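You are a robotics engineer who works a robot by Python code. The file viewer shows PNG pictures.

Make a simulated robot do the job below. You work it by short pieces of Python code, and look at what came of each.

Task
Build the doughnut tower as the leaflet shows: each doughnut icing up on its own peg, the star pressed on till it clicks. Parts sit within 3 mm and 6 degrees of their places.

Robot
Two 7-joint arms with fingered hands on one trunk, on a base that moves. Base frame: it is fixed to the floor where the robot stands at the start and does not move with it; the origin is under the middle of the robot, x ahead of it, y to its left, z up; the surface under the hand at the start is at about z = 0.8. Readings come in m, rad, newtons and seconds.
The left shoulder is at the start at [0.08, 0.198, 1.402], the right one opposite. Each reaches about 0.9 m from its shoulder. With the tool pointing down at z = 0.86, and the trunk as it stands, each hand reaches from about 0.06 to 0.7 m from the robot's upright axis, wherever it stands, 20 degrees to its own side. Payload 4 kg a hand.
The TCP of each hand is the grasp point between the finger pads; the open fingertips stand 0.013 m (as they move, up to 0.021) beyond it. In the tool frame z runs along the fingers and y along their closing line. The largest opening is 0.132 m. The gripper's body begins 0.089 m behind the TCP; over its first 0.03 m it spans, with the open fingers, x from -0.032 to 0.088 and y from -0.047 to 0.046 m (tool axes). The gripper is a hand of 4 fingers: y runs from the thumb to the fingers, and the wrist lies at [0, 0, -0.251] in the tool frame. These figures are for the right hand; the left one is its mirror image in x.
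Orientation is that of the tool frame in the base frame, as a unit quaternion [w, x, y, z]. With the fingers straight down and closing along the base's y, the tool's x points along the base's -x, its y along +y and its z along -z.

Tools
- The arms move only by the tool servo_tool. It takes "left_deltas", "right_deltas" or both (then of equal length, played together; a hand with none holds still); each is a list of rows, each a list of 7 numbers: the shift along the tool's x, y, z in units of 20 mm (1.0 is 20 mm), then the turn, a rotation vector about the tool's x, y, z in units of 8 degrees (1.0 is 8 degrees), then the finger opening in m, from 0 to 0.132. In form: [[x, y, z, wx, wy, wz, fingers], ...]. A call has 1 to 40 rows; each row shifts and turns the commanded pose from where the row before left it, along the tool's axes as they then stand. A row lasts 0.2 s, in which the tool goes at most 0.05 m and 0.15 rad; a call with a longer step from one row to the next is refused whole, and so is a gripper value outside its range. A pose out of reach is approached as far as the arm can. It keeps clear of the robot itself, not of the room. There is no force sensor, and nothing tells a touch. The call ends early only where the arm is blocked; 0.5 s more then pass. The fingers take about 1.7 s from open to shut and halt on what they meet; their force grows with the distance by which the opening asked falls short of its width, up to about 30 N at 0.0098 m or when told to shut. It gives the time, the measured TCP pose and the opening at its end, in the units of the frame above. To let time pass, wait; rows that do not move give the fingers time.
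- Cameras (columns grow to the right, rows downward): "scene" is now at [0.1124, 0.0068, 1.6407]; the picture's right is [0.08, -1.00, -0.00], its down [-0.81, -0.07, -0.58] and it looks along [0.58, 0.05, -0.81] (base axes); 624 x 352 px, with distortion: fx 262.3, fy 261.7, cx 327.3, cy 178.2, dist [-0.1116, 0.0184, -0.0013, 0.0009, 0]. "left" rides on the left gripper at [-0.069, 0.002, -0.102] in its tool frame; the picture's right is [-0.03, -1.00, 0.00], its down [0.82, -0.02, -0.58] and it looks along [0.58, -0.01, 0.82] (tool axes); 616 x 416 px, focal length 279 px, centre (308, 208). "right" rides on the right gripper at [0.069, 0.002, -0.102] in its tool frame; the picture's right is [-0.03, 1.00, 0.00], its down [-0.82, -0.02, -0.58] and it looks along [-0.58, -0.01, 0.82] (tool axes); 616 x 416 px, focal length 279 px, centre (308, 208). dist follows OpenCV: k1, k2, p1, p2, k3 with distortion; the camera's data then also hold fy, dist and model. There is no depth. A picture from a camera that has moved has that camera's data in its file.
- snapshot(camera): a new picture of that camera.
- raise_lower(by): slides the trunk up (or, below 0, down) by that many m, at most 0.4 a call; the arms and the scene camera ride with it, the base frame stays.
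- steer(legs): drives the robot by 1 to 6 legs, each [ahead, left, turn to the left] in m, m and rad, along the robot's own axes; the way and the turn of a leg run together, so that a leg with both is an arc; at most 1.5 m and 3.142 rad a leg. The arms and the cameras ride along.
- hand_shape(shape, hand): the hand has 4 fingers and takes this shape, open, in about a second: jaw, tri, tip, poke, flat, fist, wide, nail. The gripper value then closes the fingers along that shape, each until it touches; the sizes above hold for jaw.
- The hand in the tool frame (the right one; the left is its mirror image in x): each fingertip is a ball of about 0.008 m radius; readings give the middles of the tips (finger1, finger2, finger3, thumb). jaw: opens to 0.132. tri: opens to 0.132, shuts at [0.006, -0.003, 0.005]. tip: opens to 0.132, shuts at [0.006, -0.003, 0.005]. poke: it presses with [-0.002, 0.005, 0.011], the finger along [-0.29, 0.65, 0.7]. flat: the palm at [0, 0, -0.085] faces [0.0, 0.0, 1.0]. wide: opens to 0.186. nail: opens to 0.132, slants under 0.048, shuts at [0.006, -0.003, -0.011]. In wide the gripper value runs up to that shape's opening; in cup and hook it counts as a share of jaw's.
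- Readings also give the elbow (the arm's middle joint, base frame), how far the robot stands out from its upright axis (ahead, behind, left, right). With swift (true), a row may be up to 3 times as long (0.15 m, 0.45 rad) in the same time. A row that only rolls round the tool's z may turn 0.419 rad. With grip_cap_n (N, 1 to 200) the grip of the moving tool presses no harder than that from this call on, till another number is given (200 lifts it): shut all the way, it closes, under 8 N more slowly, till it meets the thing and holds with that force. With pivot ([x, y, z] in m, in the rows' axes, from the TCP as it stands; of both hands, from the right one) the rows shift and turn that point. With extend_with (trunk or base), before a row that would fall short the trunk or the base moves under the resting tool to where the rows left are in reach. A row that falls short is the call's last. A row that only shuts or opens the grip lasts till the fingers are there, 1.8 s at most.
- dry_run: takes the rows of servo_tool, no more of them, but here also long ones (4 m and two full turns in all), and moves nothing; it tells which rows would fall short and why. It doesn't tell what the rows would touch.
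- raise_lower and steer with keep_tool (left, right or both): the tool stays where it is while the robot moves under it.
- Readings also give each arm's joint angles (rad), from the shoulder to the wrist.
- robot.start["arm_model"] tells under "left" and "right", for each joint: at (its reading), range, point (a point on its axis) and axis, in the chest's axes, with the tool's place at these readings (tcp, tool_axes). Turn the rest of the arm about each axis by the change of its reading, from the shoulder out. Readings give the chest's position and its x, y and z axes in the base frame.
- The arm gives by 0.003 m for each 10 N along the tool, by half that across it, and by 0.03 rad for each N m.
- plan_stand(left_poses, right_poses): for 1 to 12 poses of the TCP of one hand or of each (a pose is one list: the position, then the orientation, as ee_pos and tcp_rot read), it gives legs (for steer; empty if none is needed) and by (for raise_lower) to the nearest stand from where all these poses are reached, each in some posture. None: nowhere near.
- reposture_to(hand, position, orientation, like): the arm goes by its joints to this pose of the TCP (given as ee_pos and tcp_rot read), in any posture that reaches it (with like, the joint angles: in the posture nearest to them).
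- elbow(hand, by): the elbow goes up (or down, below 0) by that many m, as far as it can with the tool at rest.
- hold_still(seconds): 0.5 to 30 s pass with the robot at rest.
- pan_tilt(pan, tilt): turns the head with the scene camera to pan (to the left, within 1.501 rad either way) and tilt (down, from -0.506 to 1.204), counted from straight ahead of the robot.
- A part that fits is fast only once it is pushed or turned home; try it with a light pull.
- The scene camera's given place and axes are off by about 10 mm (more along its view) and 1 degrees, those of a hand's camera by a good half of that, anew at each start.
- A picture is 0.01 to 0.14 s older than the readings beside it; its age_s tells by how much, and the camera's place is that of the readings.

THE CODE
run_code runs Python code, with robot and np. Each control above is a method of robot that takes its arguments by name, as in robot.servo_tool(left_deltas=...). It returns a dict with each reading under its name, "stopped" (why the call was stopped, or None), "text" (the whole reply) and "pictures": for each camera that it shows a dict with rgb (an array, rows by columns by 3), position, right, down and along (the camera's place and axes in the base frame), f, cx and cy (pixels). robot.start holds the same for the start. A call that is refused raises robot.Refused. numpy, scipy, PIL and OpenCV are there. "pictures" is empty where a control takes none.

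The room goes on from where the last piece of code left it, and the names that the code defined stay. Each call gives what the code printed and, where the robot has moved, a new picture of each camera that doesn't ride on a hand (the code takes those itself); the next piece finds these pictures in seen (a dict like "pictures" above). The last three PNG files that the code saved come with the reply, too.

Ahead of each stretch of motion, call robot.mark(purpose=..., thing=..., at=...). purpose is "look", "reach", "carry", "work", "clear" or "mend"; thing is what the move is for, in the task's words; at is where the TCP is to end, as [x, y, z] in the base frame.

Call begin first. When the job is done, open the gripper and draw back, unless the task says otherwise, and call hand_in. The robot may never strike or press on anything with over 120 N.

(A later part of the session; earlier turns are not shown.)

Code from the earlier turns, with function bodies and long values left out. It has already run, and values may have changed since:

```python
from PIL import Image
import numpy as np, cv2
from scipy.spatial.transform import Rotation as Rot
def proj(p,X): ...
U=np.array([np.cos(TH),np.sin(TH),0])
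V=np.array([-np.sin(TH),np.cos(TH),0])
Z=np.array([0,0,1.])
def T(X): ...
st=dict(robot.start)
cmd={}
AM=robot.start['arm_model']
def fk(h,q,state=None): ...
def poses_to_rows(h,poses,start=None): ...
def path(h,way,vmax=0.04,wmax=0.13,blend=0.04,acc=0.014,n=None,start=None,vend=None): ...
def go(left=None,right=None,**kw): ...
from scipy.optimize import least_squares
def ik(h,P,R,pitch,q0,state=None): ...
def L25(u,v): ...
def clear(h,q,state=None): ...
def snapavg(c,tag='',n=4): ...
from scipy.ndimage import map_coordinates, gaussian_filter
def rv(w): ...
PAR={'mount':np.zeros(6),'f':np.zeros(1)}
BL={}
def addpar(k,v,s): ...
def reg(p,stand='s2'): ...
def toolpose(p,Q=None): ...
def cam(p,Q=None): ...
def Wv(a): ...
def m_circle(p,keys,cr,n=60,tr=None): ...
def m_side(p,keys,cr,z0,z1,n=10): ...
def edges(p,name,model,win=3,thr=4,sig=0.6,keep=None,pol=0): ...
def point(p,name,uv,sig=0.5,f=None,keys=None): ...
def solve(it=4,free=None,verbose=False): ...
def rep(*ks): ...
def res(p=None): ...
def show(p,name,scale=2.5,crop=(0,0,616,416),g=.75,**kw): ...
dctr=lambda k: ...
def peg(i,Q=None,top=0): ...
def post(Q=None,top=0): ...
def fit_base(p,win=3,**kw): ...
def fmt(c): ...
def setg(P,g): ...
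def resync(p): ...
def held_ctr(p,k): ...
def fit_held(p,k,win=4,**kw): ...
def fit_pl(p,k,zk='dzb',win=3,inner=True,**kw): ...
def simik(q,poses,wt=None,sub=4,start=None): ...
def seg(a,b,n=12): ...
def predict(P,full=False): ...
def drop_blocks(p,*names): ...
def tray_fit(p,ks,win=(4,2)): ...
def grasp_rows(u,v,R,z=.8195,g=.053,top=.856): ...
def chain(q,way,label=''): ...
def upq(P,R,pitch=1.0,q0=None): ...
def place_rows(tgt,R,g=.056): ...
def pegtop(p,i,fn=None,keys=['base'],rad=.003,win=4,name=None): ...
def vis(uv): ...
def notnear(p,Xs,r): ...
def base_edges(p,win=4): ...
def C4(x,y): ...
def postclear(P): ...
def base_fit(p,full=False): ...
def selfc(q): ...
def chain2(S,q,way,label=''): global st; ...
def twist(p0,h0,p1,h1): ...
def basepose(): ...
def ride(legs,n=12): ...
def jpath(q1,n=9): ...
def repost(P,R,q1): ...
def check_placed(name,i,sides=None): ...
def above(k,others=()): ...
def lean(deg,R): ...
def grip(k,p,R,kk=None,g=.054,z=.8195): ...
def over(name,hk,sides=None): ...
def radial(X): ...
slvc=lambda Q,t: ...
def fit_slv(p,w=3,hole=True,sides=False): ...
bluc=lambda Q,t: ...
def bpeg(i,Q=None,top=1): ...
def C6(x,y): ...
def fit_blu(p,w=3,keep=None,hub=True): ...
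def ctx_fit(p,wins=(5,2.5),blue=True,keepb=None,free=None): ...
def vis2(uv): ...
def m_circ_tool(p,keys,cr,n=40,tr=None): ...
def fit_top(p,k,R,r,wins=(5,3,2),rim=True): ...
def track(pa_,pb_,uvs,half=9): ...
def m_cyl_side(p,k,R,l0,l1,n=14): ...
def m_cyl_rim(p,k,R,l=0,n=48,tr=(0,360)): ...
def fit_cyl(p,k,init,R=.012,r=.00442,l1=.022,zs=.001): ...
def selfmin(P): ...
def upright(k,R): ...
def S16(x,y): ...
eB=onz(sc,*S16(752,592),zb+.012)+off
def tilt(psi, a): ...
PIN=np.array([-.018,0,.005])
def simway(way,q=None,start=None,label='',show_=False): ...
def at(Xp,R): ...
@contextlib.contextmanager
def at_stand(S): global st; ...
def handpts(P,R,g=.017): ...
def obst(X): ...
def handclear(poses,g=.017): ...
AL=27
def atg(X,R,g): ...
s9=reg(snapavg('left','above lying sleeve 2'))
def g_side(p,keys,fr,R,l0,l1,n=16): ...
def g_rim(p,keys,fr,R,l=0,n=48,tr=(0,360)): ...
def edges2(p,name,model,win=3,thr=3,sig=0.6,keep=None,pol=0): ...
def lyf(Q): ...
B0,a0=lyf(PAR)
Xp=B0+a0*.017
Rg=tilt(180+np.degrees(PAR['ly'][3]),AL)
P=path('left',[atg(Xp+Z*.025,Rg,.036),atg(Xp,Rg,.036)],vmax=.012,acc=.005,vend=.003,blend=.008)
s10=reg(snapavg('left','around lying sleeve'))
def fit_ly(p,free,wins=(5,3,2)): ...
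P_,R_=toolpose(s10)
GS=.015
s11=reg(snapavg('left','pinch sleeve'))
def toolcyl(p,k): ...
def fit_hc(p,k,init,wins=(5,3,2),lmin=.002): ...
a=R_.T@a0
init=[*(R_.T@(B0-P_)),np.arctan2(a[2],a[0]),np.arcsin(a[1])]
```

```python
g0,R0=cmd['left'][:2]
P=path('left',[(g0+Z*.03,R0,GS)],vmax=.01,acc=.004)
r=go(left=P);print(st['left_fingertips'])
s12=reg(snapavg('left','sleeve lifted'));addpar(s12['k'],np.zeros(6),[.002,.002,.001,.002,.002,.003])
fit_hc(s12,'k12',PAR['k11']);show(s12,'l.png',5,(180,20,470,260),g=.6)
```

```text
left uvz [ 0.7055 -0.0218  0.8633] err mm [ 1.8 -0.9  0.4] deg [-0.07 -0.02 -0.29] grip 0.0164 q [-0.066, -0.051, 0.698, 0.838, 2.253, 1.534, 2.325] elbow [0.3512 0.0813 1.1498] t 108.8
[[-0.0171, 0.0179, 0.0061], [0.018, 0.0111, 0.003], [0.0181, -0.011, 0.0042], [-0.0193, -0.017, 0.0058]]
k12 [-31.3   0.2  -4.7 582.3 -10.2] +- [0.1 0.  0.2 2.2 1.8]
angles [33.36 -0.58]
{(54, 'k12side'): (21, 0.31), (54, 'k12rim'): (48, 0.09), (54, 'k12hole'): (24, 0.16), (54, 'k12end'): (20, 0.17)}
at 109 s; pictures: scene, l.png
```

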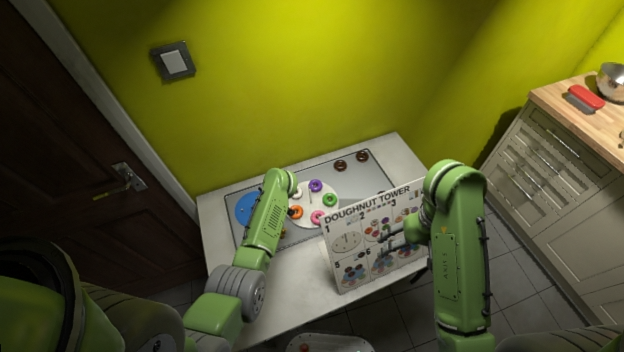

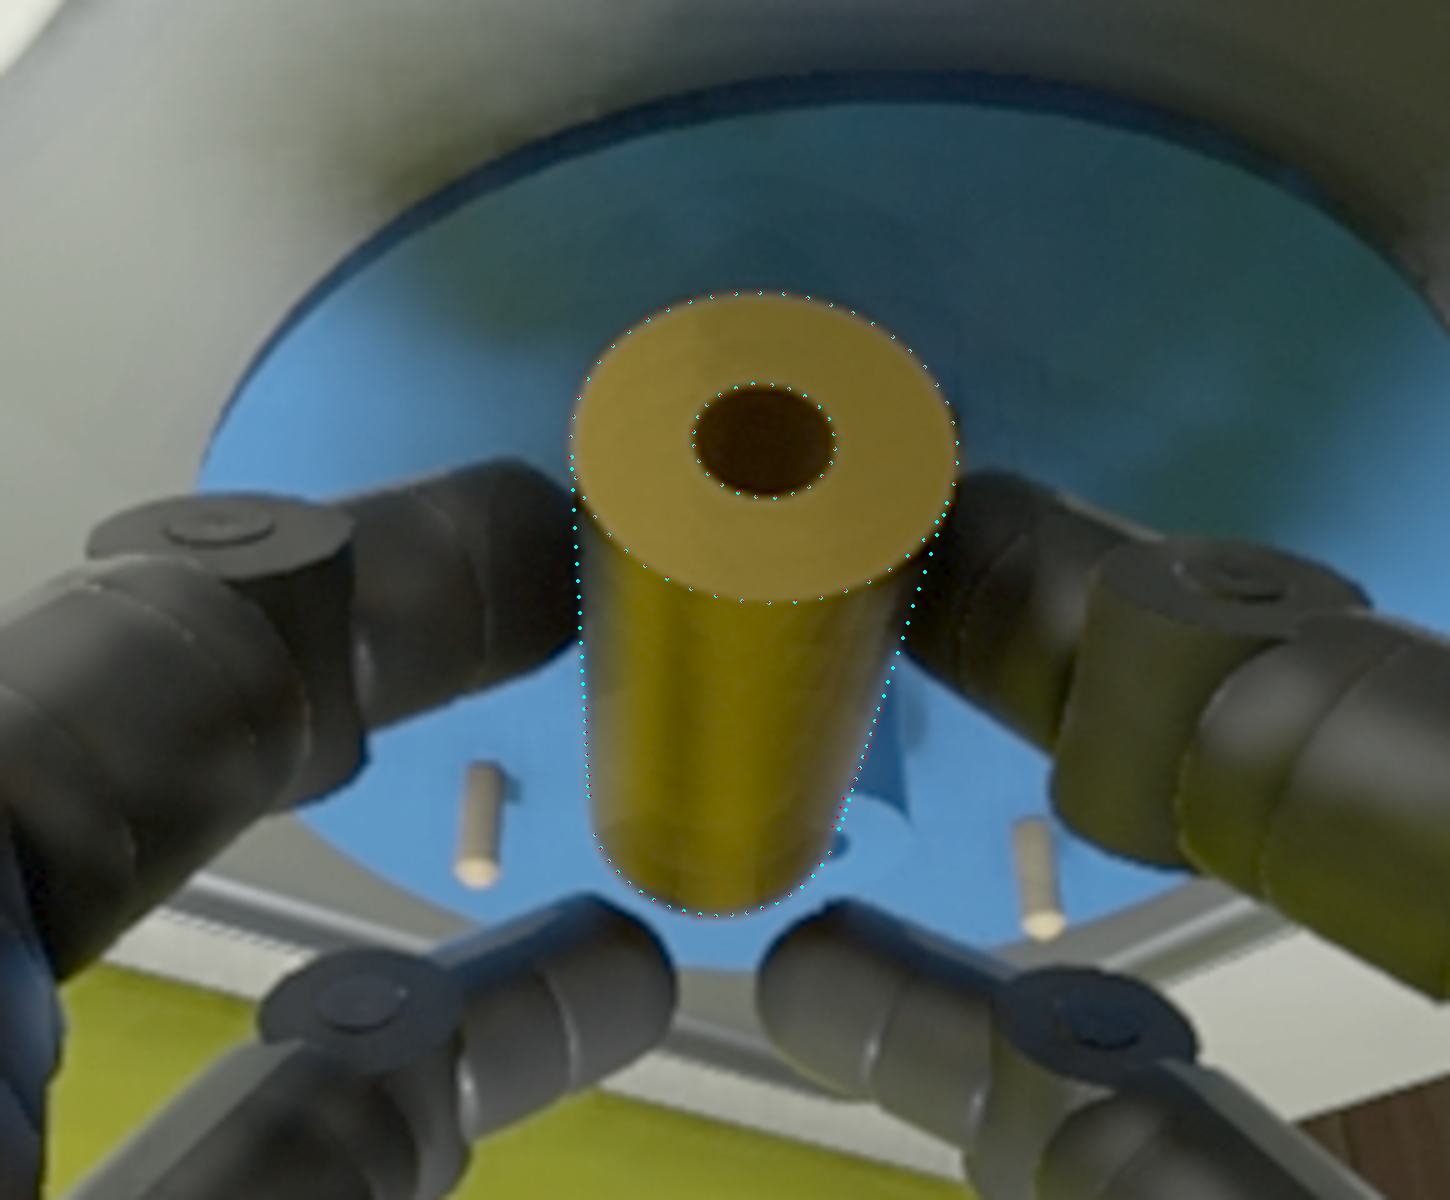

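```python
def hc_tool(k): q=PAR[k];return q[:3],np.array([np.cos(q[4])*np.cos(q[3]),np.sin(q[4]),np.cos(q[4])*np.sin(q[3])])
def upright2(k,R):
    a=R@hc_tool(k)[1];w=np.cross(a,-Z);return rv(w/np.linalg.norm(w)*np.arcsin(np.linalg.norm(w)))@R
def bot_tool(k): b,a=hc_tool(k);return b+a*PAR['sl'][0]
def ik_w(Xp_,qw,phi,q0):
    def f(x):
        q=np.r_[x,qw];_,_,tcp,Rt=fk('left',q);return np.r_[(tcp+Rt@PIN-Xp_)*10,.1*(x[1]+x[2]+x[3]-phi)]
    lo,hi=np.array(AM['left']['range']).T;r=least_squares(f,np.clip(q0[:4],lo[:4]+.05,hi[:4]-.05),bounds=(lo[:4]+.04,hi[:4]-.04));return np.r_[r.x,qw]
def plan_turn(gw,phi1,N=24):
    R1=upright2('k12',tilt(gw+180,-57));P1=post(top=1)+Z*.024-R1@bot_tool('k12')
    q1,e=ik('left',P1,R1,phi1,[-.2,-.6,1.4,.4,1.8,.3,0]);q0=np.array(st['left_joint angles']);X0=cmd['left'][0]+cmd['left'][1]@PIN;X1=P1+R1@PIN
    out=[];q=q0;Qs=[]
    for t in np.linspace(0,1,N+1)[1:]:
        s=.5-.5*np.cos(np.pi*t);s=.6*t+.4*s;sz=np.sin(min(1,t/.5)*np.pi/2);sx=np.clip((t-.15)/.85,0,1);sx=.5-.5*np.cos(np.pi*sx)
        X=X0+(X1-X0)*sx;X[2]=X0[2]+(X1[2]+.006-X0[2])*sz-.006*np.clip((t-.7)/.3,0,1)
        q=ik_w(X,q0[4:]+(q1[4:]-q0[4:])*s,q0[1:4].sum()+(q1[1:4].sum()-q0[1:4].sum())*s,q);R=fk('left',q)[3];out.append((X-R@PIN,R,GS));Qs.append(q)
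    out[-1]=(P1,R1,GS);return out,q1,Qs
resync(s12);cmd['left'][2]=GS
for gw,phi in ((150,1.2),(153,1.2),(153,1.3)):
    P,q1,Qs=plan_turn(gw,phi);rows=np.array(poses_to_rows('left',P));Q=simik(st['left_joint angles'],P,start=tuple(cmd['left'][:2]),sub=5)
    print(gw,phi,'q1',q1.round(2),'maxrot',np.linalg.norm(rows[:,3:6],axis=1).max()*np.radians(8),'step',np.linalg.norm(rows[:,:3],axis=1).max()*.02,handclear(P,.015))
    print('   plan leaf',round(min(min(clear('left',x).values()) for x in Qs),3),'sim end',Q[-1].round(2),'leaf',round(min(min(clear('left',x).values()) for x in Q),3),fmt(clear('left',Q[-1])),'self',min((selfc(x) for x in Q),key=lambda a:a[2]),'q5',np.array(Q)[:,4].max().round(2))
    simway([(P[-1][0]-Z*.09,P[-1][1],0)],Q[-1],label='   down')
```

```text
150 1.2 q1 [-0.25 -0.73  1.66  0.27  2.34  0.34 -0.85] maxrot 0.21441696893893747 step 0.015798055443031166 {'star': 0.052, 'dn': 0.051, 'post': 0.023, 'bl': 0.035, 'floor': 0.051}
   plan leaf 0.01 sim end [-0.25 -0.66  1.26  0.8   2.57  0.53 -1.2 ] leaf 0.012 {'up': 0.309, 'el': 0.223, 'fore': 0.04, 'wr': 0.017, 'cam': 0.117} self [0.004 0.21  0.087] q5 2.57
   down 5 end [-0.25 -0.4   0.87  0.73  2.35  0.34 -0.86] err 0.0 leaf 0.017 self [-0.018  0.222  0.093] q5 2.35 2.56 q6min 0.34 q7 -1.17 -0.86 maxstep 0.12
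153 1.2 q1 [-0.29 -0.71  1.65  0.26  2.18  0.41 -0.68] maxrot 0.2118235033304054 step 0.015828786252577772 {'star': 0.051, 'dn': 0.051, 'post': 0.023, 'bl': 0.035, 'floor': 0.051}
   plan leaf -0.0 sim end [-0.28 -0.65  1.28  0.76  2.42  0.57 -1.03] leaf 0.002 {'up': 0.306, 'el': 0.22, 'fore': 0.031, 'wr': 0.007, 'cam': 0.115} self [0.007 0.211 0.089] q5 2.42
   down 5 end [-0.29 -0.39  0.87  0.71  2.18  0.41 -0.68] err 0.0 leaf 0.007 self [-0.016  0.225  0.096] q5 2.18 2.4 q6min 0.41 q7 -1.0 -0.68 maxstep 0.13
153 1.3 q1 [-0.29 -0.7   1.46  0.53  2.33  0.49 -0.89] maxrot 0.21331837915040675 step 0.015779009328802187 {'star': 0.052, 'dn': 0.051, 'post': 0.024, 'bl': 0.035, 'floor': 0.051}
   plan leaf 0.002 sim end [-0.28 -0.64  1.23  0.82  2.44  0.59 -1.06] leaf 0.004 {'up': 0.305, 'el': 0.219, 'fore': 0.031, 'wr': 0.007, 'cam': 0.115} self [0.008 0.21  0.088] q5 2.44
   down 5 end [-0.29 -0.38  0.84  0.75  2.2   0.41 -0.71] err 0.0 leaf 0.007 self [-0.014  0.225  0.096] q5 2.2 2.42 q6min 0.41 q7 -1.03 -0.71 maxstep 0.12
at 109 s; pictures: none, as the robot has not moved
```

```python
import inspect
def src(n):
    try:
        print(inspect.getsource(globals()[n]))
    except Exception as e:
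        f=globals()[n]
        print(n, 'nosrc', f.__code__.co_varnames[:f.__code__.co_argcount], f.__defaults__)
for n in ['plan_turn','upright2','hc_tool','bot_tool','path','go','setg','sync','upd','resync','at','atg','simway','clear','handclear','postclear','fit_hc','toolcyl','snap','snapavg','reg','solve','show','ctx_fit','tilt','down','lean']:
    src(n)
print(list(PAR.keys()))
```

```text
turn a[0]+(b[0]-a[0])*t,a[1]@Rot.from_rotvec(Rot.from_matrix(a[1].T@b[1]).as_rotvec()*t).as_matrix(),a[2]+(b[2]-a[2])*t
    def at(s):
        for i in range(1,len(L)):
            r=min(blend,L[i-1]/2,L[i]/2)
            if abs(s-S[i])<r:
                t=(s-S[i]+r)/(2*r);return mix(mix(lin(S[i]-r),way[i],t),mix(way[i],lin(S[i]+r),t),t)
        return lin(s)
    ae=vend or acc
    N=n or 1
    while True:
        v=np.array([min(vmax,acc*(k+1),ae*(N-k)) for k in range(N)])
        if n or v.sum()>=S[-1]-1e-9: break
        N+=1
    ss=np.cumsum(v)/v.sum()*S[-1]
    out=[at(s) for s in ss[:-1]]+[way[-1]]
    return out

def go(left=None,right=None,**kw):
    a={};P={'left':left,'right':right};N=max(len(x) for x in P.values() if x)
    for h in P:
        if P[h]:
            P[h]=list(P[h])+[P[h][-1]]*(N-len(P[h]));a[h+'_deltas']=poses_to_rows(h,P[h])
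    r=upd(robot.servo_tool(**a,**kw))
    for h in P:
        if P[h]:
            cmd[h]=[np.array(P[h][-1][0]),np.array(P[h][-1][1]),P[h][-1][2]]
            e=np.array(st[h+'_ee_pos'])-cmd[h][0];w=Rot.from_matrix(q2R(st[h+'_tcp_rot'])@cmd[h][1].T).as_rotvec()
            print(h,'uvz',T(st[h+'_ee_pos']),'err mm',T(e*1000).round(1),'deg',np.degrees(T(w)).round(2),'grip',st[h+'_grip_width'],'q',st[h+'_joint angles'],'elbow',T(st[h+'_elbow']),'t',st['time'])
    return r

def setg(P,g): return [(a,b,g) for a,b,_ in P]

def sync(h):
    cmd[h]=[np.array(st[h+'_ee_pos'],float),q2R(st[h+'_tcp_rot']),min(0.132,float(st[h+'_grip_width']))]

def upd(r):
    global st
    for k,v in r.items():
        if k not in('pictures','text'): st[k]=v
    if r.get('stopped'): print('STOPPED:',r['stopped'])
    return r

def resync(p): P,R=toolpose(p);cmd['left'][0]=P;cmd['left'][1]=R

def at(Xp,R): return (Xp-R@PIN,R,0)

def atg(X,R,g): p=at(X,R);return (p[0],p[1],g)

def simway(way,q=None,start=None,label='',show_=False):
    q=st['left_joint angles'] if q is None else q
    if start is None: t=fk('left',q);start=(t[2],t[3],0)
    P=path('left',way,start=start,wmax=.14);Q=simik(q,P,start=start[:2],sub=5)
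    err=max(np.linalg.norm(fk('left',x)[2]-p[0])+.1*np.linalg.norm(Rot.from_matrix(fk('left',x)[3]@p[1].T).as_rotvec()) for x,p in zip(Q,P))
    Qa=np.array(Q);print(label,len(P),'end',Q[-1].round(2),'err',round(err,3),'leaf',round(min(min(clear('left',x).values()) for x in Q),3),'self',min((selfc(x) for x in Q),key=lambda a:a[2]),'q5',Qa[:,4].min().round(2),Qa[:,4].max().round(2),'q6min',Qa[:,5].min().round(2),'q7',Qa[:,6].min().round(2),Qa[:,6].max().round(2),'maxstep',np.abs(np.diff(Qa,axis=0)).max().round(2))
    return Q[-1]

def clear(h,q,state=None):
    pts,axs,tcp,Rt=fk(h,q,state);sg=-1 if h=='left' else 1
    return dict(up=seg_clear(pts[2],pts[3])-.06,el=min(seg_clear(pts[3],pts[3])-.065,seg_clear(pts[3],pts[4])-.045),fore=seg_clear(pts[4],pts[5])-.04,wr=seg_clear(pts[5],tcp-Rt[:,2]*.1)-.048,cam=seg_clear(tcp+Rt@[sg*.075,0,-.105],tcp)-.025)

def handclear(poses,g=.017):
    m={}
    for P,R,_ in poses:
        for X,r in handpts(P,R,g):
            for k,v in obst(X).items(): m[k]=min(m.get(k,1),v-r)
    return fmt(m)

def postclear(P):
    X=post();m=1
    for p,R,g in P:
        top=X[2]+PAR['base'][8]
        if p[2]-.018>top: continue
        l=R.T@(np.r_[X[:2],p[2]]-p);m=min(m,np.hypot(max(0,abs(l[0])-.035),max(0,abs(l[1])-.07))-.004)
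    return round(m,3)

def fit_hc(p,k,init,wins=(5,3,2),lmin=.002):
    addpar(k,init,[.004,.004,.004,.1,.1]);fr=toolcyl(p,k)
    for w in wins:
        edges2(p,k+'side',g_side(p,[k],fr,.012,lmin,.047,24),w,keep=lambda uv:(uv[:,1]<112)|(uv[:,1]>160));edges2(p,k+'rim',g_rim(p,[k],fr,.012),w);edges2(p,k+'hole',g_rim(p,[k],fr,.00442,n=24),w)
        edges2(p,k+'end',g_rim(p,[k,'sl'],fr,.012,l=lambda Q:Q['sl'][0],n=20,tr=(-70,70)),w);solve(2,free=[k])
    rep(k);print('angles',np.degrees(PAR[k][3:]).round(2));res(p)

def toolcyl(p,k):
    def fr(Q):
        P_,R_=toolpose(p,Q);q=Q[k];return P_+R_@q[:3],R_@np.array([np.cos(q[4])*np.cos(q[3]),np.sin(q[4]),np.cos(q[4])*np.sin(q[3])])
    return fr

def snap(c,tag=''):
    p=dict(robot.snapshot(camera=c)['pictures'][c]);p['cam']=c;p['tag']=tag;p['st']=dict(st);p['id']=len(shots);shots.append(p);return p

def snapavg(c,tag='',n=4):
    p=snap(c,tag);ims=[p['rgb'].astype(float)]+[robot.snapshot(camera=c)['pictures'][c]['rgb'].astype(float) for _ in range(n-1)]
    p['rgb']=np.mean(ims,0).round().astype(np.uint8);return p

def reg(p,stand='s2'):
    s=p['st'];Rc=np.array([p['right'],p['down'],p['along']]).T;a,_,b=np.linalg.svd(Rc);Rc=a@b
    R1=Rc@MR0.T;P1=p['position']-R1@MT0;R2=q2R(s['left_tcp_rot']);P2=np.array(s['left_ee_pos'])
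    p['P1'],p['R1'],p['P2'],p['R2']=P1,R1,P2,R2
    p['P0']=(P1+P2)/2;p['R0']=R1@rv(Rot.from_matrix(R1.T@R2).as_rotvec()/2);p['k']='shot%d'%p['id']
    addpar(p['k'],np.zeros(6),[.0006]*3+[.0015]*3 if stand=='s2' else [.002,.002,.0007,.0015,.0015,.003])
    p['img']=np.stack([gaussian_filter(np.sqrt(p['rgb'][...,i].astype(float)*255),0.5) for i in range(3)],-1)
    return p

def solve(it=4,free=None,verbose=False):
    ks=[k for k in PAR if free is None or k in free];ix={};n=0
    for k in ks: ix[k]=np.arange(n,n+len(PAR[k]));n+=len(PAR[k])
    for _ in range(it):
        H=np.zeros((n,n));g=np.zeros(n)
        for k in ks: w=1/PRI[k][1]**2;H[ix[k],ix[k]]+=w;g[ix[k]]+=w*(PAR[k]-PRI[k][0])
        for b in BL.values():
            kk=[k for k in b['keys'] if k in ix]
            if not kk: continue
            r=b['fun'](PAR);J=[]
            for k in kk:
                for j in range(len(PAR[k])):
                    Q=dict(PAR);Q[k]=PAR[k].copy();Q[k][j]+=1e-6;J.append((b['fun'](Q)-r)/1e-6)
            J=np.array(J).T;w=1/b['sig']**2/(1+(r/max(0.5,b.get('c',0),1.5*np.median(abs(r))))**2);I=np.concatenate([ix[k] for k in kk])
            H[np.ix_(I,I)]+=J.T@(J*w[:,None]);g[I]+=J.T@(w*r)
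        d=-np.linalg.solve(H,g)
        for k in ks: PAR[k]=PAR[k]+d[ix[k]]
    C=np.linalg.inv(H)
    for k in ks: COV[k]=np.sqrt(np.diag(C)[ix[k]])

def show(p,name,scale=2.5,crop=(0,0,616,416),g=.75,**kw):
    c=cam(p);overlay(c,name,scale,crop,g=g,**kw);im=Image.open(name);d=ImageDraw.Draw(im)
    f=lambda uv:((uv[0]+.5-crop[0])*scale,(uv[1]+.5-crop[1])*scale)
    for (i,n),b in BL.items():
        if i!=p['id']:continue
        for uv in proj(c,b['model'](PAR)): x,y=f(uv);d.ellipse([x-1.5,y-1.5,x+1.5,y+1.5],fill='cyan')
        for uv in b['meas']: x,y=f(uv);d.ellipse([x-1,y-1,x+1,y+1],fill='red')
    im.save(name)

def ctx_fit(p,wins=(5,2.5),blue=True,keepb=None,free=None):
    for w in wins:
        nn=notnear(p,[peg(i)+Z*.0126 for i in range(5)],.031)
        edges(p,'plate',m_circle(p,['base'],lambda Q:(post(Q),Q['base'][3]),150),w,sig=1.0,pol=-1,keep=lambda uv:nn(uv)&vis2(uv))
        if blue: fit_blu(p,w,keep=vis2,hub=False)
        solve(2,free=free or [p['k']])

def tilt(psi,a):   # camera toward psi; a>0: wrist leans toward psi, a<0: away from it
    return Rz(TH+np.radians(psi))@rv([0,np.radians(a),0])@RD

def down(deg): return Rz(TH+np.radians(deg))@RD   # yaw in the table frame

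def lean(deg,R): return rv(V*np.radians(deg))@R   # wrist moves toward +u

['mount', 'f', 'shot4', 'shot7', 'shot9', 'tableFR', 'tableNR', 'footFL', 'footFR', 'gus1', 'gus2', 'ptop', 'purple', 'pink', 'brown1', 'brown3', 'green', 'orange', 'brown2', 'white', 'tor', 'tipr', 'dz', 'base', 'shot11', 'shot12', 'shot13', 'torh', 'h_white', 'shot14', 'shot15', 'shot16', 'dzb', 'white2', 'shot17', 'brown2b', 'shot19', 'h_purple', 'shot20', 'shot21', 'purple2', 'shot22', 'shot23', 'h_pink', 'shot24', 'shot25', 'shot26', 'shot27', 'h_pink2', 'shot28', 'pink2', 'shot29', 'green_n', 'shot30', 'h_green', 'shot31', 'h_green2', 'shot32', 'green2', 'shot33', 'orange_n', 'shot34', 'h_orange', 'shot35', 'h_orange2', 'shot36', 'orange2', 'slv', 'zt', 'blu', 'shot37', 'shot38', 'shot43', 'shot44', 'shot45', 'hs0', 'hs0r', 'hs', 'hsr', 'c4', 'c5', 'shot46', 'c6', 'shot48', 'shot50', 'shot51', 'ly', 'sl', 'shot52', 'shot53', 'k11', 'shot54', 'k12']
at 109 s; pictures: none, as the robot has not moved
```

```python
for gw in (138,141,143,146):
  for phi in (1.0,1.2,1.4):
    try:
        P,q1,Qs=plan_turn(gw,phi,38)
    except Exception as e:
        print(gw,phi,e);continue
    Q=simik(st['left_joint angles'],P,start=(cmd['left'][0],cmd['left'][1]),sub=6);Qa=np.array(Q)
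    steps=[np.linalg.norm(Rot.from_matrix(a[1].T@b[1]).as_rotvec()) for a,b in zip([cmd['left']]+P,P)]
    print(gw,phi,'q1',np.round(q1,2),'sim',Q[-1].round(2),'leaf',round(min(min(clear('left',x).values()) for x in Q),3),round(min(min(clear('left',x).values()) for x in Qs),3),'self',min((selfc(x) for x in Q),key=lambda a:a[2]),'q5max',Qa[:,4].max().round(2),'q6min',Qa[:,5].min().round(2),'maxrot',round(max(steps),3),'dq',np.abs(np.diff(Qa,axis=0)).max().round(2))
    print('   ',handclear(P), clear('left',Q[-1]))
```

```text
138 1.0 q1 [-0.11 -0.74  1.66  0.29  0.54 -0.28  1.1 ] sim [-0.1  -0.75  1.63  0.34  0.52 -0.31  1.13] leaf 0.023 0.021 self [-0.035  0.209  0.079] q5max 2.22 q6min -0.31 maxrot 0.13 dq 0.11
    {'star': 0.044, 'dn': 0.048, 'post': 0.02, 'bl': 0.03, 'floor': 0.045} {'up': np.float64(0.31274895185718965), 'el': np.float64(0.23300983093908656), 'fore': np.float64(0.07946527520692512), 'wr': np.float64(0.054396146271783435), 'cam': np.float64(0.1237147137077087)}
138 1.2 q1 [-0.11 -0.74  1.66  0.29  0.54 -0.28  1.1 ] sim [-0.1  -0.75  1.62  0.35  0.52 -0.31  1.13] leaf 0.023 0.021 self [-0.035  0.209  0.079] q5max 2.22 q6min -0.31 maxrot 0.13 dq 0.11
    {'star': 0.044, 'dn': 0.048, 'post': 0.02, 'bl': 0.03, 'floor': 0.045} {'up': np.float64(0.312744942345159), 'el': np.float64(0.23300323017442998), 'fore': np.float64(0.07946532504780113), 'wr': np.float64(0.054396180562726534), 'cam': np.float64(0.1237147137077087)}
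138 1.4 q1 [-0.11 -0.66  1.24  0.82  0.39 -0.5   1.37] sim [-0.1  -0.59  1.05  1.01  0.38 -0.58  1.42] leaf 0.026 0.024 self [-0.012  0.206  0.078] q5max 2.22 q6min -0.58 maxrot 0.133 dq 1.11
    {'star': 0.044, 'dn': 0.048, 'post': 0.019, 'bl': 0.03, 'floor': 0.045} {'up': np.float64(0.30908957368336926), 'el': np.float64(0.2280667887199257), 'fore': np.float64(0.07947528171668847), 'wr': np.float64(0.05440303071877553), 'cam': np.float64(0.12371471370770856)}
141 1.0 q1 [-0.18 -0.75  1.66  0.29  2.86  0.24 -1.43] sim [-0.21 -0.04 -0.1   1.84  2.87  0.82 -1.75] leaf 0.024 0.032 self [0.    0.205 0.081] q5max 2.87 q6min 0.64 maxrot 0.14 dq 0.38
    {'star': 0.048, 'dn': 0.048, 'post': 0.024, 'bl': 0.03, 'floor': 0.045} {'up': np.float64(0.2962543717579893), 'el': np.float64(0.21260770308009164), 'fore': np.float64(0.05224458272262499), 'wr': np.float64(0.023820544658412685), 'cam': np.float64(0.10932635815694208)}
141 1.2 q1 [-0.18 -0.75  1.66  0.29  2.86  0.24 -1.43] sim [-0.21 -0.06 -0.07  1.82  2.87  0.82 -1.74] leaf 0.024 0.032 self [0.    0.205 0.081] q5max 2.87 q6min 0.64 maxrot 0.14 dq 0.42
    {'star': 0.048, 'dn': 0.048, 'post': 0.024, 'bl': 0.03, 'floor': 0.045} {'up': np.float64(0.2958343223424853), 'el': np.float64(0.21216155136540626), 'fore': np.float64(0.0517114509844746), 'wr': np.float64(0.02370813528448376), 'cam': np.float64(0.10966379400979473)}
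141 1.4 q1 [-0.18 -0.75  1.66  0.29  2.86  0.24 -1.43] sim [-0.21 -0.08 -0.02  1.79  2.88  0.82 -1.74] leaf 0.024 0.032 self [0.    0.205 0.081] q5max 2.88 q6min 0.64 maxrot 0.14 dq 0.39
    {'star': 0.048, 'dn': 0.048, 'post': 0.024, 'bl': 0.03, 'floor': 0.045} {'up': np.float64(0.2960243063695014), 'el': np.float64(0.2123134193445721), 'fore': np.float64(0.051682244949366594), 'wr': np.float64(0.023669797363848458), 'cam': np.float64(0.10964054892127767)}
143 1.0 q1 [-0.18 -0.75  1.66  0.29  2.86  0.25 -1.41] sim [-0.2  -0.05 -0.09  1.82  2.86  0.82 -1.72] leaf 0.029 0.031 self [0.001 0.205 0.081] q5max 2.86 q6min 0.62 maxrot 0.14 dq 0.42
    {'star': 0.048, 'dn': 0.048, 'post': 0.024, 'bl': 0.03, 'floor': 0.045} {'up': np.float64(0.2959677525776576), 'el': np.float64(0.21280011986432446), 'fore': np.float64(0.05476895320197906), 'wr': np.float64(0.0292732229458139), 'cam': np.float64(0.11505191641038512)}
143 1.2 q1 [-0.18 -0.75  1.66  0.29  2.86  0.25 -1.41] sim [-0.2  -0.05 -0.08  1.82  2.86  0.82 -1.72] leaf 0.029 0.031 self [0.001 0.205 0.081] q5max 2.86 q6min 0.62 maxrot 0.14 dq 0.42
    {'star': 0.048, 'dn': 0.048, 'post': 0.024, 'bl': 0.03, 'floor': 0.045} {'up': np.float64(0.2959922797679367), 'el': np.float64(0.21281567617141195), 'fore': np.float64(0.05474004541278745), 'wr': np.float64(0.029228802469466755), 'cam': np.float64(0.11502037905341675)}
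143 1.4 q1 [-0.18 -0.75  1.66  0.29  2.86  0.25 -1.41] sim [-0.2  -0.05 -0.08  1.82  2.86  0.82 -1.72] leaf 0.029 0.031 self [0.001 0.205 0.081] q5max 2.86 q6min 0.62 maxrot 0.14 dq 0.42
    {'star': 0.048, 'dn': 0.048, 'post': 0.024, 'bl': 0.03, 'floor': 0.045} {'up': np.float64(0.2960173186082917), 'el': np.float64(0.2128316461195917), 'fore': np.float64(0.05471106915175734), 'wr': np.float64(0.029184343889846337), 'cam': np.float64(0.11498883560985954)}
146 1.0 q1 [-0.21 -0.74  1.66  0.29  2.67  0.27 -1.19] sim [-0.2  -0.64  1.17  0.89  2.81  0.52 -1.48] leaf 0.026 0.024 self [0.002 0.207 0.083] q5max 2.81 q6min 0.52 maxrot 0.138 dq 0.11
    {'star': 0.048, 'dn': 0.048, 'post': 0.024, 'bl': 0.03, 'floor': 0.045} {'up': np.float64(0.31049229482211443), 'el': np.float64(0.22619025812323612), 'fore': np.float64(0.05298602712822415), 'wr': np.float64(0.029739851501290424), 'cam': np.float64(0.11867391828956217)}
146 1.2 q1 [-0.21 -0.74  1.66  0.29  2.67  0.27 -1.2 ] sim [-0.2  -0.64  1.17  0.89  2.81  0.52 -1.48] leaf 0.026 0.024 self [0.002 0.207 0.083] q5max 2.81 q6min 0.52 maxrot 0.138 dq 0.11
    {'star': 0.048, 'dn': 0.048, 'post': 0.024, 'bl': 0.03, 'floor': 0.045} {'up': np.float64(0.3104872975414019), 'el': np.float64(0.22618339973407436), 'fore': np.float64(0.052986031033187476), 'wr': np.float64(0.029739854614551253), 'cam': np.float64(0.11867391828956228)}
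146 1.4 q1 [-0.21 -0.66  1.24  0.82  2.79  0.49 -1.44] sim [-0.2  -0.62  1.12  0.95  2.81  0.54 -1.49] leaf 0.027 0.026 self [0.003 0.206 0.083] q5max 2.81 q6min 0.54 maxrot 0.139 dq 0.12
    {'star': 0.048, 'dn': 0.048, 'post': 0.024, 'bl': 0.03, 'floor': 0.045} {'up': np.float64(0.30999468021082305), 'el': np.float64(0.22554248413067118), 'fore': np.float64(0.05298637431969679), 'wr': np.float64(0.0297401283030099), 'cam': np.float64(0.11867391828956209)}
at 109 s; pictures: none, as the robot has not moved
```

```python
for gw in (146,147):
    P,q1,Qs=plan_turn(gw,1.2,38)
    Q=simik(st['left_joint angles'],P,start=(cmd['left'][0],cmd['left'][1]),sub=6)
    Pe,Re,_=P[-1]
    qd=simway([(Pe-Z*.098,Re,GS)],q=Q[-1],label='desc')
    print(T(Pe),[ (d,handclear([(Pe-Z*d,Re,GS)],g=.024)) for d in (.08,.09,.1,.11)])
    print('leaf by row',[round(min(clear('left',x).values()),3) for x in Q[::3]])
P,q1,Qs=plan_turn(146,1.2,38)
print(robot.dry_run(left_deltas=poses_to_rows('left',P))['text'])
```

```text
desc 5 end [-0.21 -0.38  0.82  0.75  2.65  0.26 -1.17] err 0.0 leaf 0.03 self [-0.016  0.217  0.088] q5 2.65 2.8 q6min 0.26 q7 -1.45 -1.17 maxstep 0.11
[ 0.6645 -0.1743  0.951 ] [(0.08, {'star': 0.048, 'dn': 0.011, 'post': 0.008, 'bl': 0.11, 'floor': 0.03}), (0.09, {'star': 0.039, 'dn': 0.002, 'post': 0.008, 'bl': 0.106, 'floor': 0.02}), (0.1, {'star': 0.031, 'dn': -0.008, 'post': 0.008, 'bl': 0.102, 'floor': 0.01}), (0.11, {'star': 0.024, 'dn': -0.016, 'post': 0.008, 'bl': 0.1, 'floor': -0.0})]
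leaf by row [np.float64(0.087), np.float64(0.094), np.float64(0.103), np.float64(0.106), np.float64(0.094), np.float64(0.08), np.float64(0.065), np.float64(0.051), np.float64(0.039), np.float64(0.031), np.float64(0.027), np.float64(0.026), np.float64(0.028)]
desc 5 end [-0.22 -0.37  0.82  0.74  2.55  0.27 -1.07] err 0.0 leaf 0.027 self [-0.017  0.218  0.089] q5 2.55 2.74 q6min 0.27 q7 -1.38 -1.07 maxstep 0.12
[ 0.6644 -0.1745  0.951 ] [(0.08, {'star': 0.048, 'dn': 0.011, 'post': 0.008, 'bl': 0.111, 'floor': 0.03}), (0.09, {'star': 0.04, 'dn': 0.002, 'post': 0.008, 'bl': 0.107, 'floor': 0.02}), (0.1, {'star': 0.032, 'dn': -0.008, 'post': 0.008, 'bl': 0.103, 'floor': 0.01}), (0.11, {'star': 0.024, 'dn': -0.016, 'post': 0.008, 'bl': 0.101, 'floor': -0.0})]
leaf by row [np.float64(0.087), np.float64(0.093), np.float64(0.101), np.float64(0.103), np.float64(0.09), np.float64(0.076), np.float64(0.061), np.float64(0.046), np.float64(0.035), np.float64(0.027), np.float64(0.023), np.float64(0.022), np.float64(0.025)]
every row is in reach
left fingertips at the last pose, as now bent (base frame): [[0.707, 0.018, 0.962], [0.684, 0.019, 0.933], [0.678, -0.002, 0.933], [0.696, -0.016, 0.962]]
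at 109 s; pictures: scene
```

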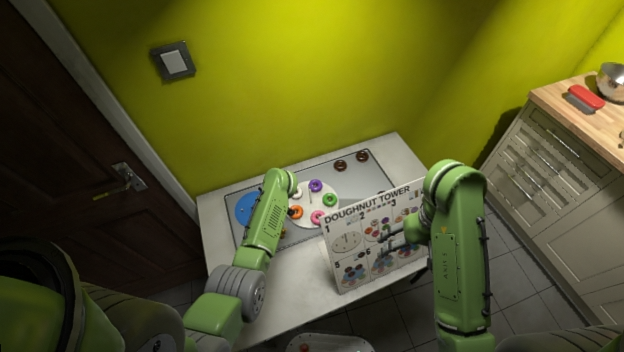

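```python
robot.mark(purpose='carry',thing='gold sleeve',at=[float(x) for x in P[-1][0]])
r=go(left=P)
print(clear('left',st['left_joint angles']),selfc(st['left_joint angles']))
s13=reg(snapavg('left','sleeve over post'))
Image.fromarray(s13['rgb']).resize((1540,1040),Image.LANCZOS).save('a.png')
```

```text
left uvz [ 0.6648 -0.1737  0.9495] err mm [ 0.3  0.6 -1.5] deg [ 0.2  -0.41  0.18] grip 0.0161 q [-0.204, -0.63, 1.154, 0.892, 2.786, 0.506, -1.449] elbow [0.2631 0.1299 1.1684] t 116.9
{'up': np.float64(0.3101909358155659), 'el': np.float64(0.22585425681297433), 'fore': np.float64(0.05028575982229747), 'wr': np.float64(0.027218974017350572), 'cam': np.float64(0.11615907227029093)} [-0.018  0.218  0.088]
at 117 s; pictures: scene, a.png
```

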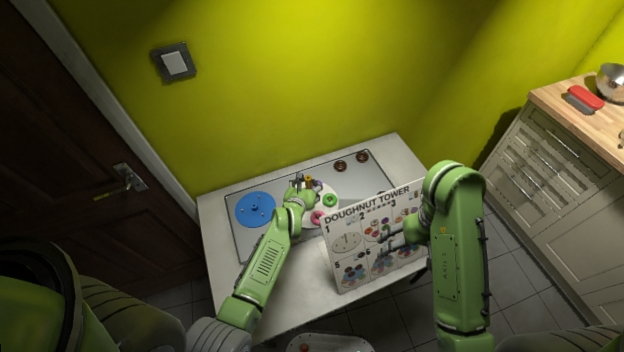

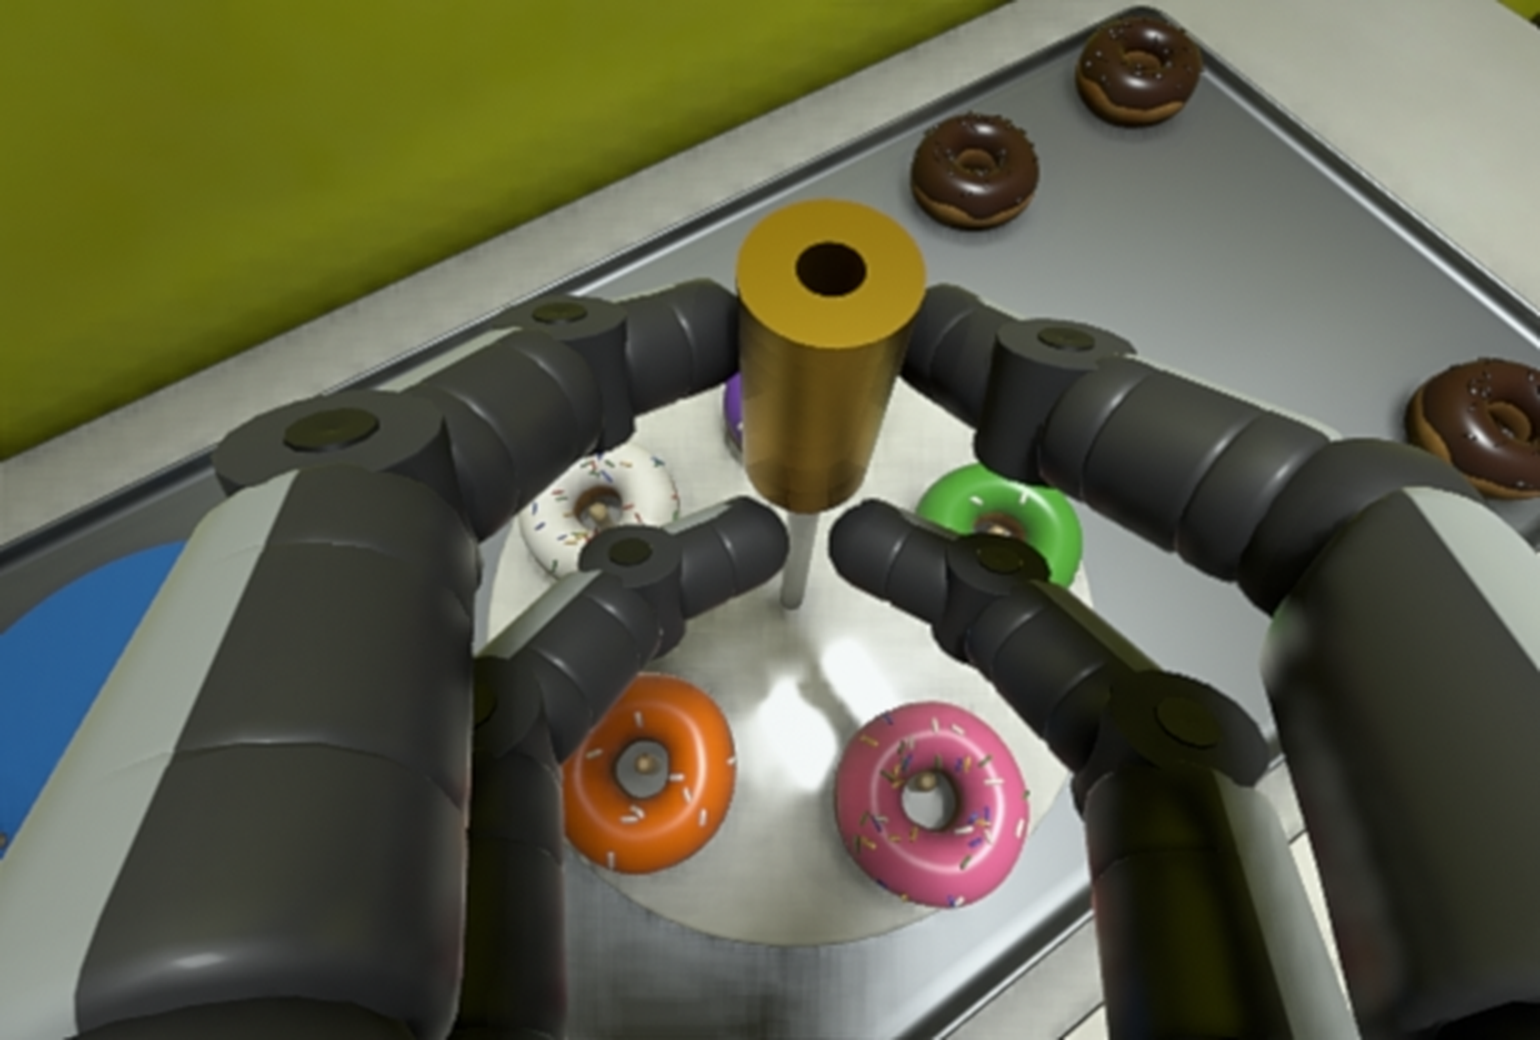

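```python
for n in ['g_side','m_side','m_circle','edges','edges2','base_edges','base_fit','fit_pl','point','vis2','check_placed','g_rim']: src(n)
fit_hc(s13,'k13',PAR['k12'].copy());rep('k12')
```

```text
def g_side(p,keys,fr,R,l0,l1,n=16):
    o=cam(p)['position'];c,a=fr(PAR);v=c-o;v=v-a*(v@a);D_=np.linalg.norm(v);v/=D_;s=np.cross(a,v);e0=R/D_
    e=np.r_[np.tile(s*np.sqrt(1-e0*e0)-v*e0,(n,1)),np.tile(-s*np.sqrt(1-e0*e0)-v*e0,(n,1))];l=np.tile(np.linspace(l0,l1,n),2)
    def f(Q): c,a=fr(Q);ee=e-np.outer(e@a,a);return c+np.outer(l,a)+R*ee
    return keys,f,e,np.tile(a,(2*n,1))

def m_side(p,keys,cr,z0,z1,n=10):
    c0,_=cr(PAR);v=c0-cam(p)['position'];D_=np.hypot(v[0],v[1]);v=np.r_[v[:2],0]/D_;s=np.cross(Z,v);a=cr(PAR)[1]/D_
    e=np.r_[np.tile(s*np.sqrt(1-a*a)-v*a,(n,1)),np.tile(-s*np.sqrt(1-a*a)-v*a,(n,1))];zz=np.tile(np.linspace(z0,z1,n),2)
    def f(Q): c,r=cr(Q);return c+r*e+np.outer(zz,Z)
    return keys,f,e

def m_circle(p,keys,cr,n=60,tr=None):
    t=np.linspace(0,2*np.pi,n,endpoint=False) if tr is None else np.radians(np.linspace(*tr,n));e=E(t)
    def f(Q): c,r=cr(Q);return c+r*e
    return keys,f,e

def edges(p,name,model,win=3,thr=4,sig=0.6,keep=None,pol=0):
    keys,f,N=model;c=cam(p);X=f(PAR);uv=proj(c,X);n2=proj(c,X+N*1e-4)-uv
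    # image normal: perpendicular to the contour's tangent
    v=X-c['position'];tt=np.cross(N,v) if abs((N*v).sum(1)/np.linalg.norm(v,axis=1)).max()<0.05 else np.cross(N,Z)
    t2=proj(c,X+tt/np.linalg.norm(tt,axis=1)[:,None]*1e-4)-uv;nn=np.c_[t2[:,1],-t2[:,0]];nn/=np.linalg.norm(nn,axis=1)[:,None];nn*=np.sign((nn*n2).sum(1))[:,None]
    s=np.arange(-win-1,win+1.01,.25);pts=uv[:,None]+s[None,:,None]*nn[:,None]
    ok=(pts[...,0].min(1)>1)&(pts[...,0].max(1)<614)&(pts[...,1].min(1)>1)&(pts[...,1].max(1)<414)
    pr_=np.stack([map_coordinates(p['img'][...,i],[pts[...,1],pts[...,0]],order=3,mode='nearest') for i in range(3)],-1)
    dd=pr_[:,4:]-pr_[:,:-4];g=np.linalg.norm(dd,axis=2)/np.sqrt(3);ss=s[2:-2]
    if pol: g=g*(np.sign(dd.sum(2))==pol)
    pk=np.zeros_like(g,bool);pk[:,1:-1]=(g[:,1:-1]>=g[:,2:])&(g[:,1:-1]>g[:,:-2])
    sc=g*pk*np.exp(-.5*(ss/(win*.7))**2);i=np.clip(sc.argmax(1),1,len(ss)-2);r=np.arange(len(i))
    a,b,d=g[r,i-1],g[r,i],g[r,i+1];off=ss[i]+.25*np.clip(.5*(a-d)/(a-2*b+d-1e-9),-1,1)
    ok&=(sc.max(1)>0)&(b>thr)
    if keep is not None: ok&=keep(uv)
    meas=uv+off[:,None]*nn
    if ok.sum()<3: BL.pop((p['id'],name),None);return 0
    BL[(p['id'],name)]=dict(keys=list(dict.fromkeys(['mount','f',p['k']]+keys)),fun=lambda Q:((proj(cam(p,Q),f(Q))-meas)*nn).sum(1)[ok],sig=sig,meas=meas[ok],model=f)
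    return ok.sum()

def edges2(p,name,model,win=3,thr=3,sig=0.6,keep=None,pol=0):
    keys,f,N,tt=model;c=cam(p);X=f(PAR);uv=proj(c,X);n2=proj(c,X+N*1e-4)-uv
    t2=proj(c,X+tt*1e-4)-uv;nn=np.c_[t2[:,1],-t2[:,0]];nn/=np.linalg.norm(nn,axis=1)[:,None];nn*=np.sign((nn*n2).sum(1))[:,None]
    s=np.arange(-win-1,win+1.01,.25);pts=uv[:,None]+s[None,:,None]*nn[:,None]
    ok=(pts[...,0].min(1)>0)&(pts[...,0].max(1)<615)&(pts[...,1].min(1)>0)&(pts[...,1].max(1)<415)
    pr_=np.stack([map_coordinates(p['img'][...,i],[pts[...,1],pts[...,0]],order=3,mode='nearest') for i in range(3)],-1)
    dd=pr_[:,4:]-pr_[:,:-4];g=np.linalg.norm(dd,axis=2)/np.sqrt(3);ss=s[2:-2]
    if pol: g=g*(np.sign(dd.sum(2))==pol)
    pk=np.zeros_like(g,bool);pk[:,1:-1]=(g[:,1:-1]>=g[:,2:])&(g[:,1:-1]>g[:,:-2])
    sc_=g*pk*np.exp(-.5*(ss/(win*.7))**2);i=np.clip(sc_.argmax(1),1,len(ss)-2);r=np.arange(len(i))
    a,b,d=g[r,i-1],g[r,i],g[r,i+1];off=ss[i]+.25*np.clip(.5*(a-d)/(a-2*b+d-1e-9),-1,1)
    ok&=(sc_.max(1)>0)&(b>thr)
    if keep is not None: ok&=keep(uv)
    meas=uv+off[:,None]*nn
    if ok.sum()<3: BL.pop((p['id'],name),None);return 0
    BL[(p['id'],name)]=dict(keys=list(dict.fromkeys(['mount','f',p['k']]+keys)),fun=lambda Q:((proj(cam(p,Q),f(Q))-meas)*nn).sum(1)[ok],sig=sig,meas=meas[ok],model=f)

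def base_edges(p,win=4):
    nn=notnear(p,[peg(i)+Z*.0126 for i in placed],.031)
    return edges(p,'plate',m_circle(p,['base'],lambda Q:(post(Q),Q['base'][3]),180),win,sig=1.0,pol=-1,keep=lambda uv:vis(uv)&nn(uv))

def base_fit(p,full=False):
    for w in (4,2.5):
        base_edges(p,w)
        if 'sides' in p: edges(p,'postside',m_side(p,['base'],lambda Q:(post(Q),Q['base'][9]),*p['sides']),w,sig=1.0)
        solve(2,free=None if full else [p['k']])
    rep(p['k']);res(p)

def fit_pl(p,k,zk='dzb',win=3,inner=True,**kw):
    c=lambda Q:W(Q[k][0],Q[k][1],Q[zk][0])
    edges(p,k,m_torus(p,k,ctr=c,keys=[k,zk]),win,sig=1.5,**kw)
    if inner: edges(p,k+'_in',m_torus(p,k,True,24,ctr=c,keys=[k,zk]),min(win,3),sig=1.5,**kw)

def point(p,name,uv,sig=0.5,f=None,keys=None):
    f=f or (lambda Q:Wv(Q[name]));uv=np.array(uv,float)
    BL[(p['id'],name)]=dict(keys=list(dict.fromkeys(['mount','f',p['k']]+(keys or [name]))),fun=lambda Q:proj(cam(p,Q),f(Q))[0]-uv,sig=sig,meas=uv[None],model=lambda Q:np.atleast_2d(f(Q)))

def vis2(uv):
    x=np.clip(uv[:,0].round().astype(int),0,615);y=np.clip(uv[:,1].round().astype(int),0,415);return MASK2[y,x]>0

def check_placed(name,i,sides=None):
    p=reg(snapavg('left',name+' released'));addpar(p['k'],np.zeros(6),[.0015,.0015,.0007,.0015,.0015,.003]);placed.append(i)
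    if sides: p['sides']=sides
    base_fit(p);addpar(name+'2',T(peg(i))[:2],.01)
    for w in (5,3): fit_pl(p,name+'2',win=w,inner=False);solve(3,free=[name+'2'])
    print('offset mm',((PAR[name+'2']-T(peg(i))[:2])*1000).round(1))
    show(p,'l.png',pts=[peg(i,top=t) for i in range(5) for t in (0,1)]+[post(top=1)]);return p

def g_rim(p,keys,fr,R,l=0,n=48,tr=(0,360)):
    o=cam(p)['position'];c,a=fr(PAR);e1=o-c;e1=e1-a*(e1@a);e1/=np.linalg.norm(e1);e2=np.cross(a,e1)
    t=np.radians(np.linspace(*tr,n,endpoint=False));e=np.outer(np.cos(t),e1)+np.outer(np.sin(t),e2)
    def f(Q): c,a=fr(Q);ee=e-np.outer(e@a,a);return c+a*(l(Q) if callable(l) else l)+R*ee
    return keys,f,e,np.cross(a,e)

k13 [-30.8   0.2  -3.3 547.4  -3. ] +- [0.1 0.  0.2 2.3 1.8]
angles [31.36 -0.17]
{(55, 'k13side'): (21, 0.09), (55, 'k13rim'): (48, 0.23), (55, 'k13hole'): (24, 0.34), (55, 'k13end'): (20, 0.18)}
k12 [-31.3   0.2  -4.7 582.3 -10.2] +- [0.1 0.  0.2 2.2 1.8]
at 117 s; pictures: none, as the robot has not moved
```

```python
p=s13
addpar(p['k'],np.zeros(6),[.0015,.0015,.0012,.004,.004,.004])
def box(x0,x1,y0,y1): return lambda uv:(uv[:,0]>x0)&(uv[:,0]<x1)&(uv[:,1]>y0)&(uv[:,1]<y1)
def anyb(*bs): return lambda uv:np.any([b(uv) for b in bs],0)
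for w in (5,3,2):
    edges(p,'plate',m_circle(p,['base'],lambda Q:(post(Q),Q['base'][3]),240),w,sig=1.0,keep=anyb(box(232,358,340,385),box(360,385,150,180),box(194,204,210,260),box(415,430,300,340)))
    edges(p,'postside',m_side(p,['base'],lambda Q:(post(Q),Q['base'][9]),.005,.055,16),min(w,3),sig=.6)
    fit_pl(p,'pink2',win=w,inner=False);fit_pl(p,'orange2',win=w,inner=False,keep=box(262,300,260,355))
    fit_pl(p,'green2',win=w,inner=False,keep=anyb(box(368,390,180,205),box(420,440,195,225)));fit_pl(p,'white2',win=w,inner=False,keep=anyb(box(200,225,190,228),box(250,275,175,205)))
    solve(2,free=[p['k']])
rep(p['k']);res(p)
show(p,'a.png',4,(180,70,460,390),pts=[peg(i,top=t) for i in range(5) for t in (1,)]+[post(top=1),post()])
def sleeve_state(p,k):
    P_,R_=toolpose(p);b,a=hc_tool(k);aw=R_@a;bot=P_+R_@bot_tool(k)
    print('axis',T(aw).round(4),'bottom - post top mm',(T(bot-post(top=1))*1000).round(2));return bot,aw
sleeve_state(s13,'k13');rep('base')
```

```text
shot55 [-0.9  1.   1.1 -0.4  2.5 -0.2] +- [0.5 0.3 0.3 2.5 3.  2.3]
{(55, 'k13side'): (21, 0.09), (55, 'k13rim'): (48, 0.23), (55, 'k13hole'): (24, 0.34), (55, 'k13end'): (20, 0.18), (55, 'plate'): (71, 0.52), (55, 'postside'): (32, 0.11), (55, 'pink2'): (30, 1.46), (55, 'orange2'): (33, 0.37), (55, 'green2'): (18, 0.75), (55, 'white2'): (26, 0.93)}
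axis [-0.0204  0.0294 -0.9994] bottom - post top mm [-0.81  1.98 22.83]
base [ 675.5 -181.8  814.1  103.5   70.  3132.8   17.5    3.    92.8    3.9] +- [0.3 0.2 0.4 0.2 0.3 3.1 0.4 2.  0.4 0.1]
at 117 s; pictures: a.png
```

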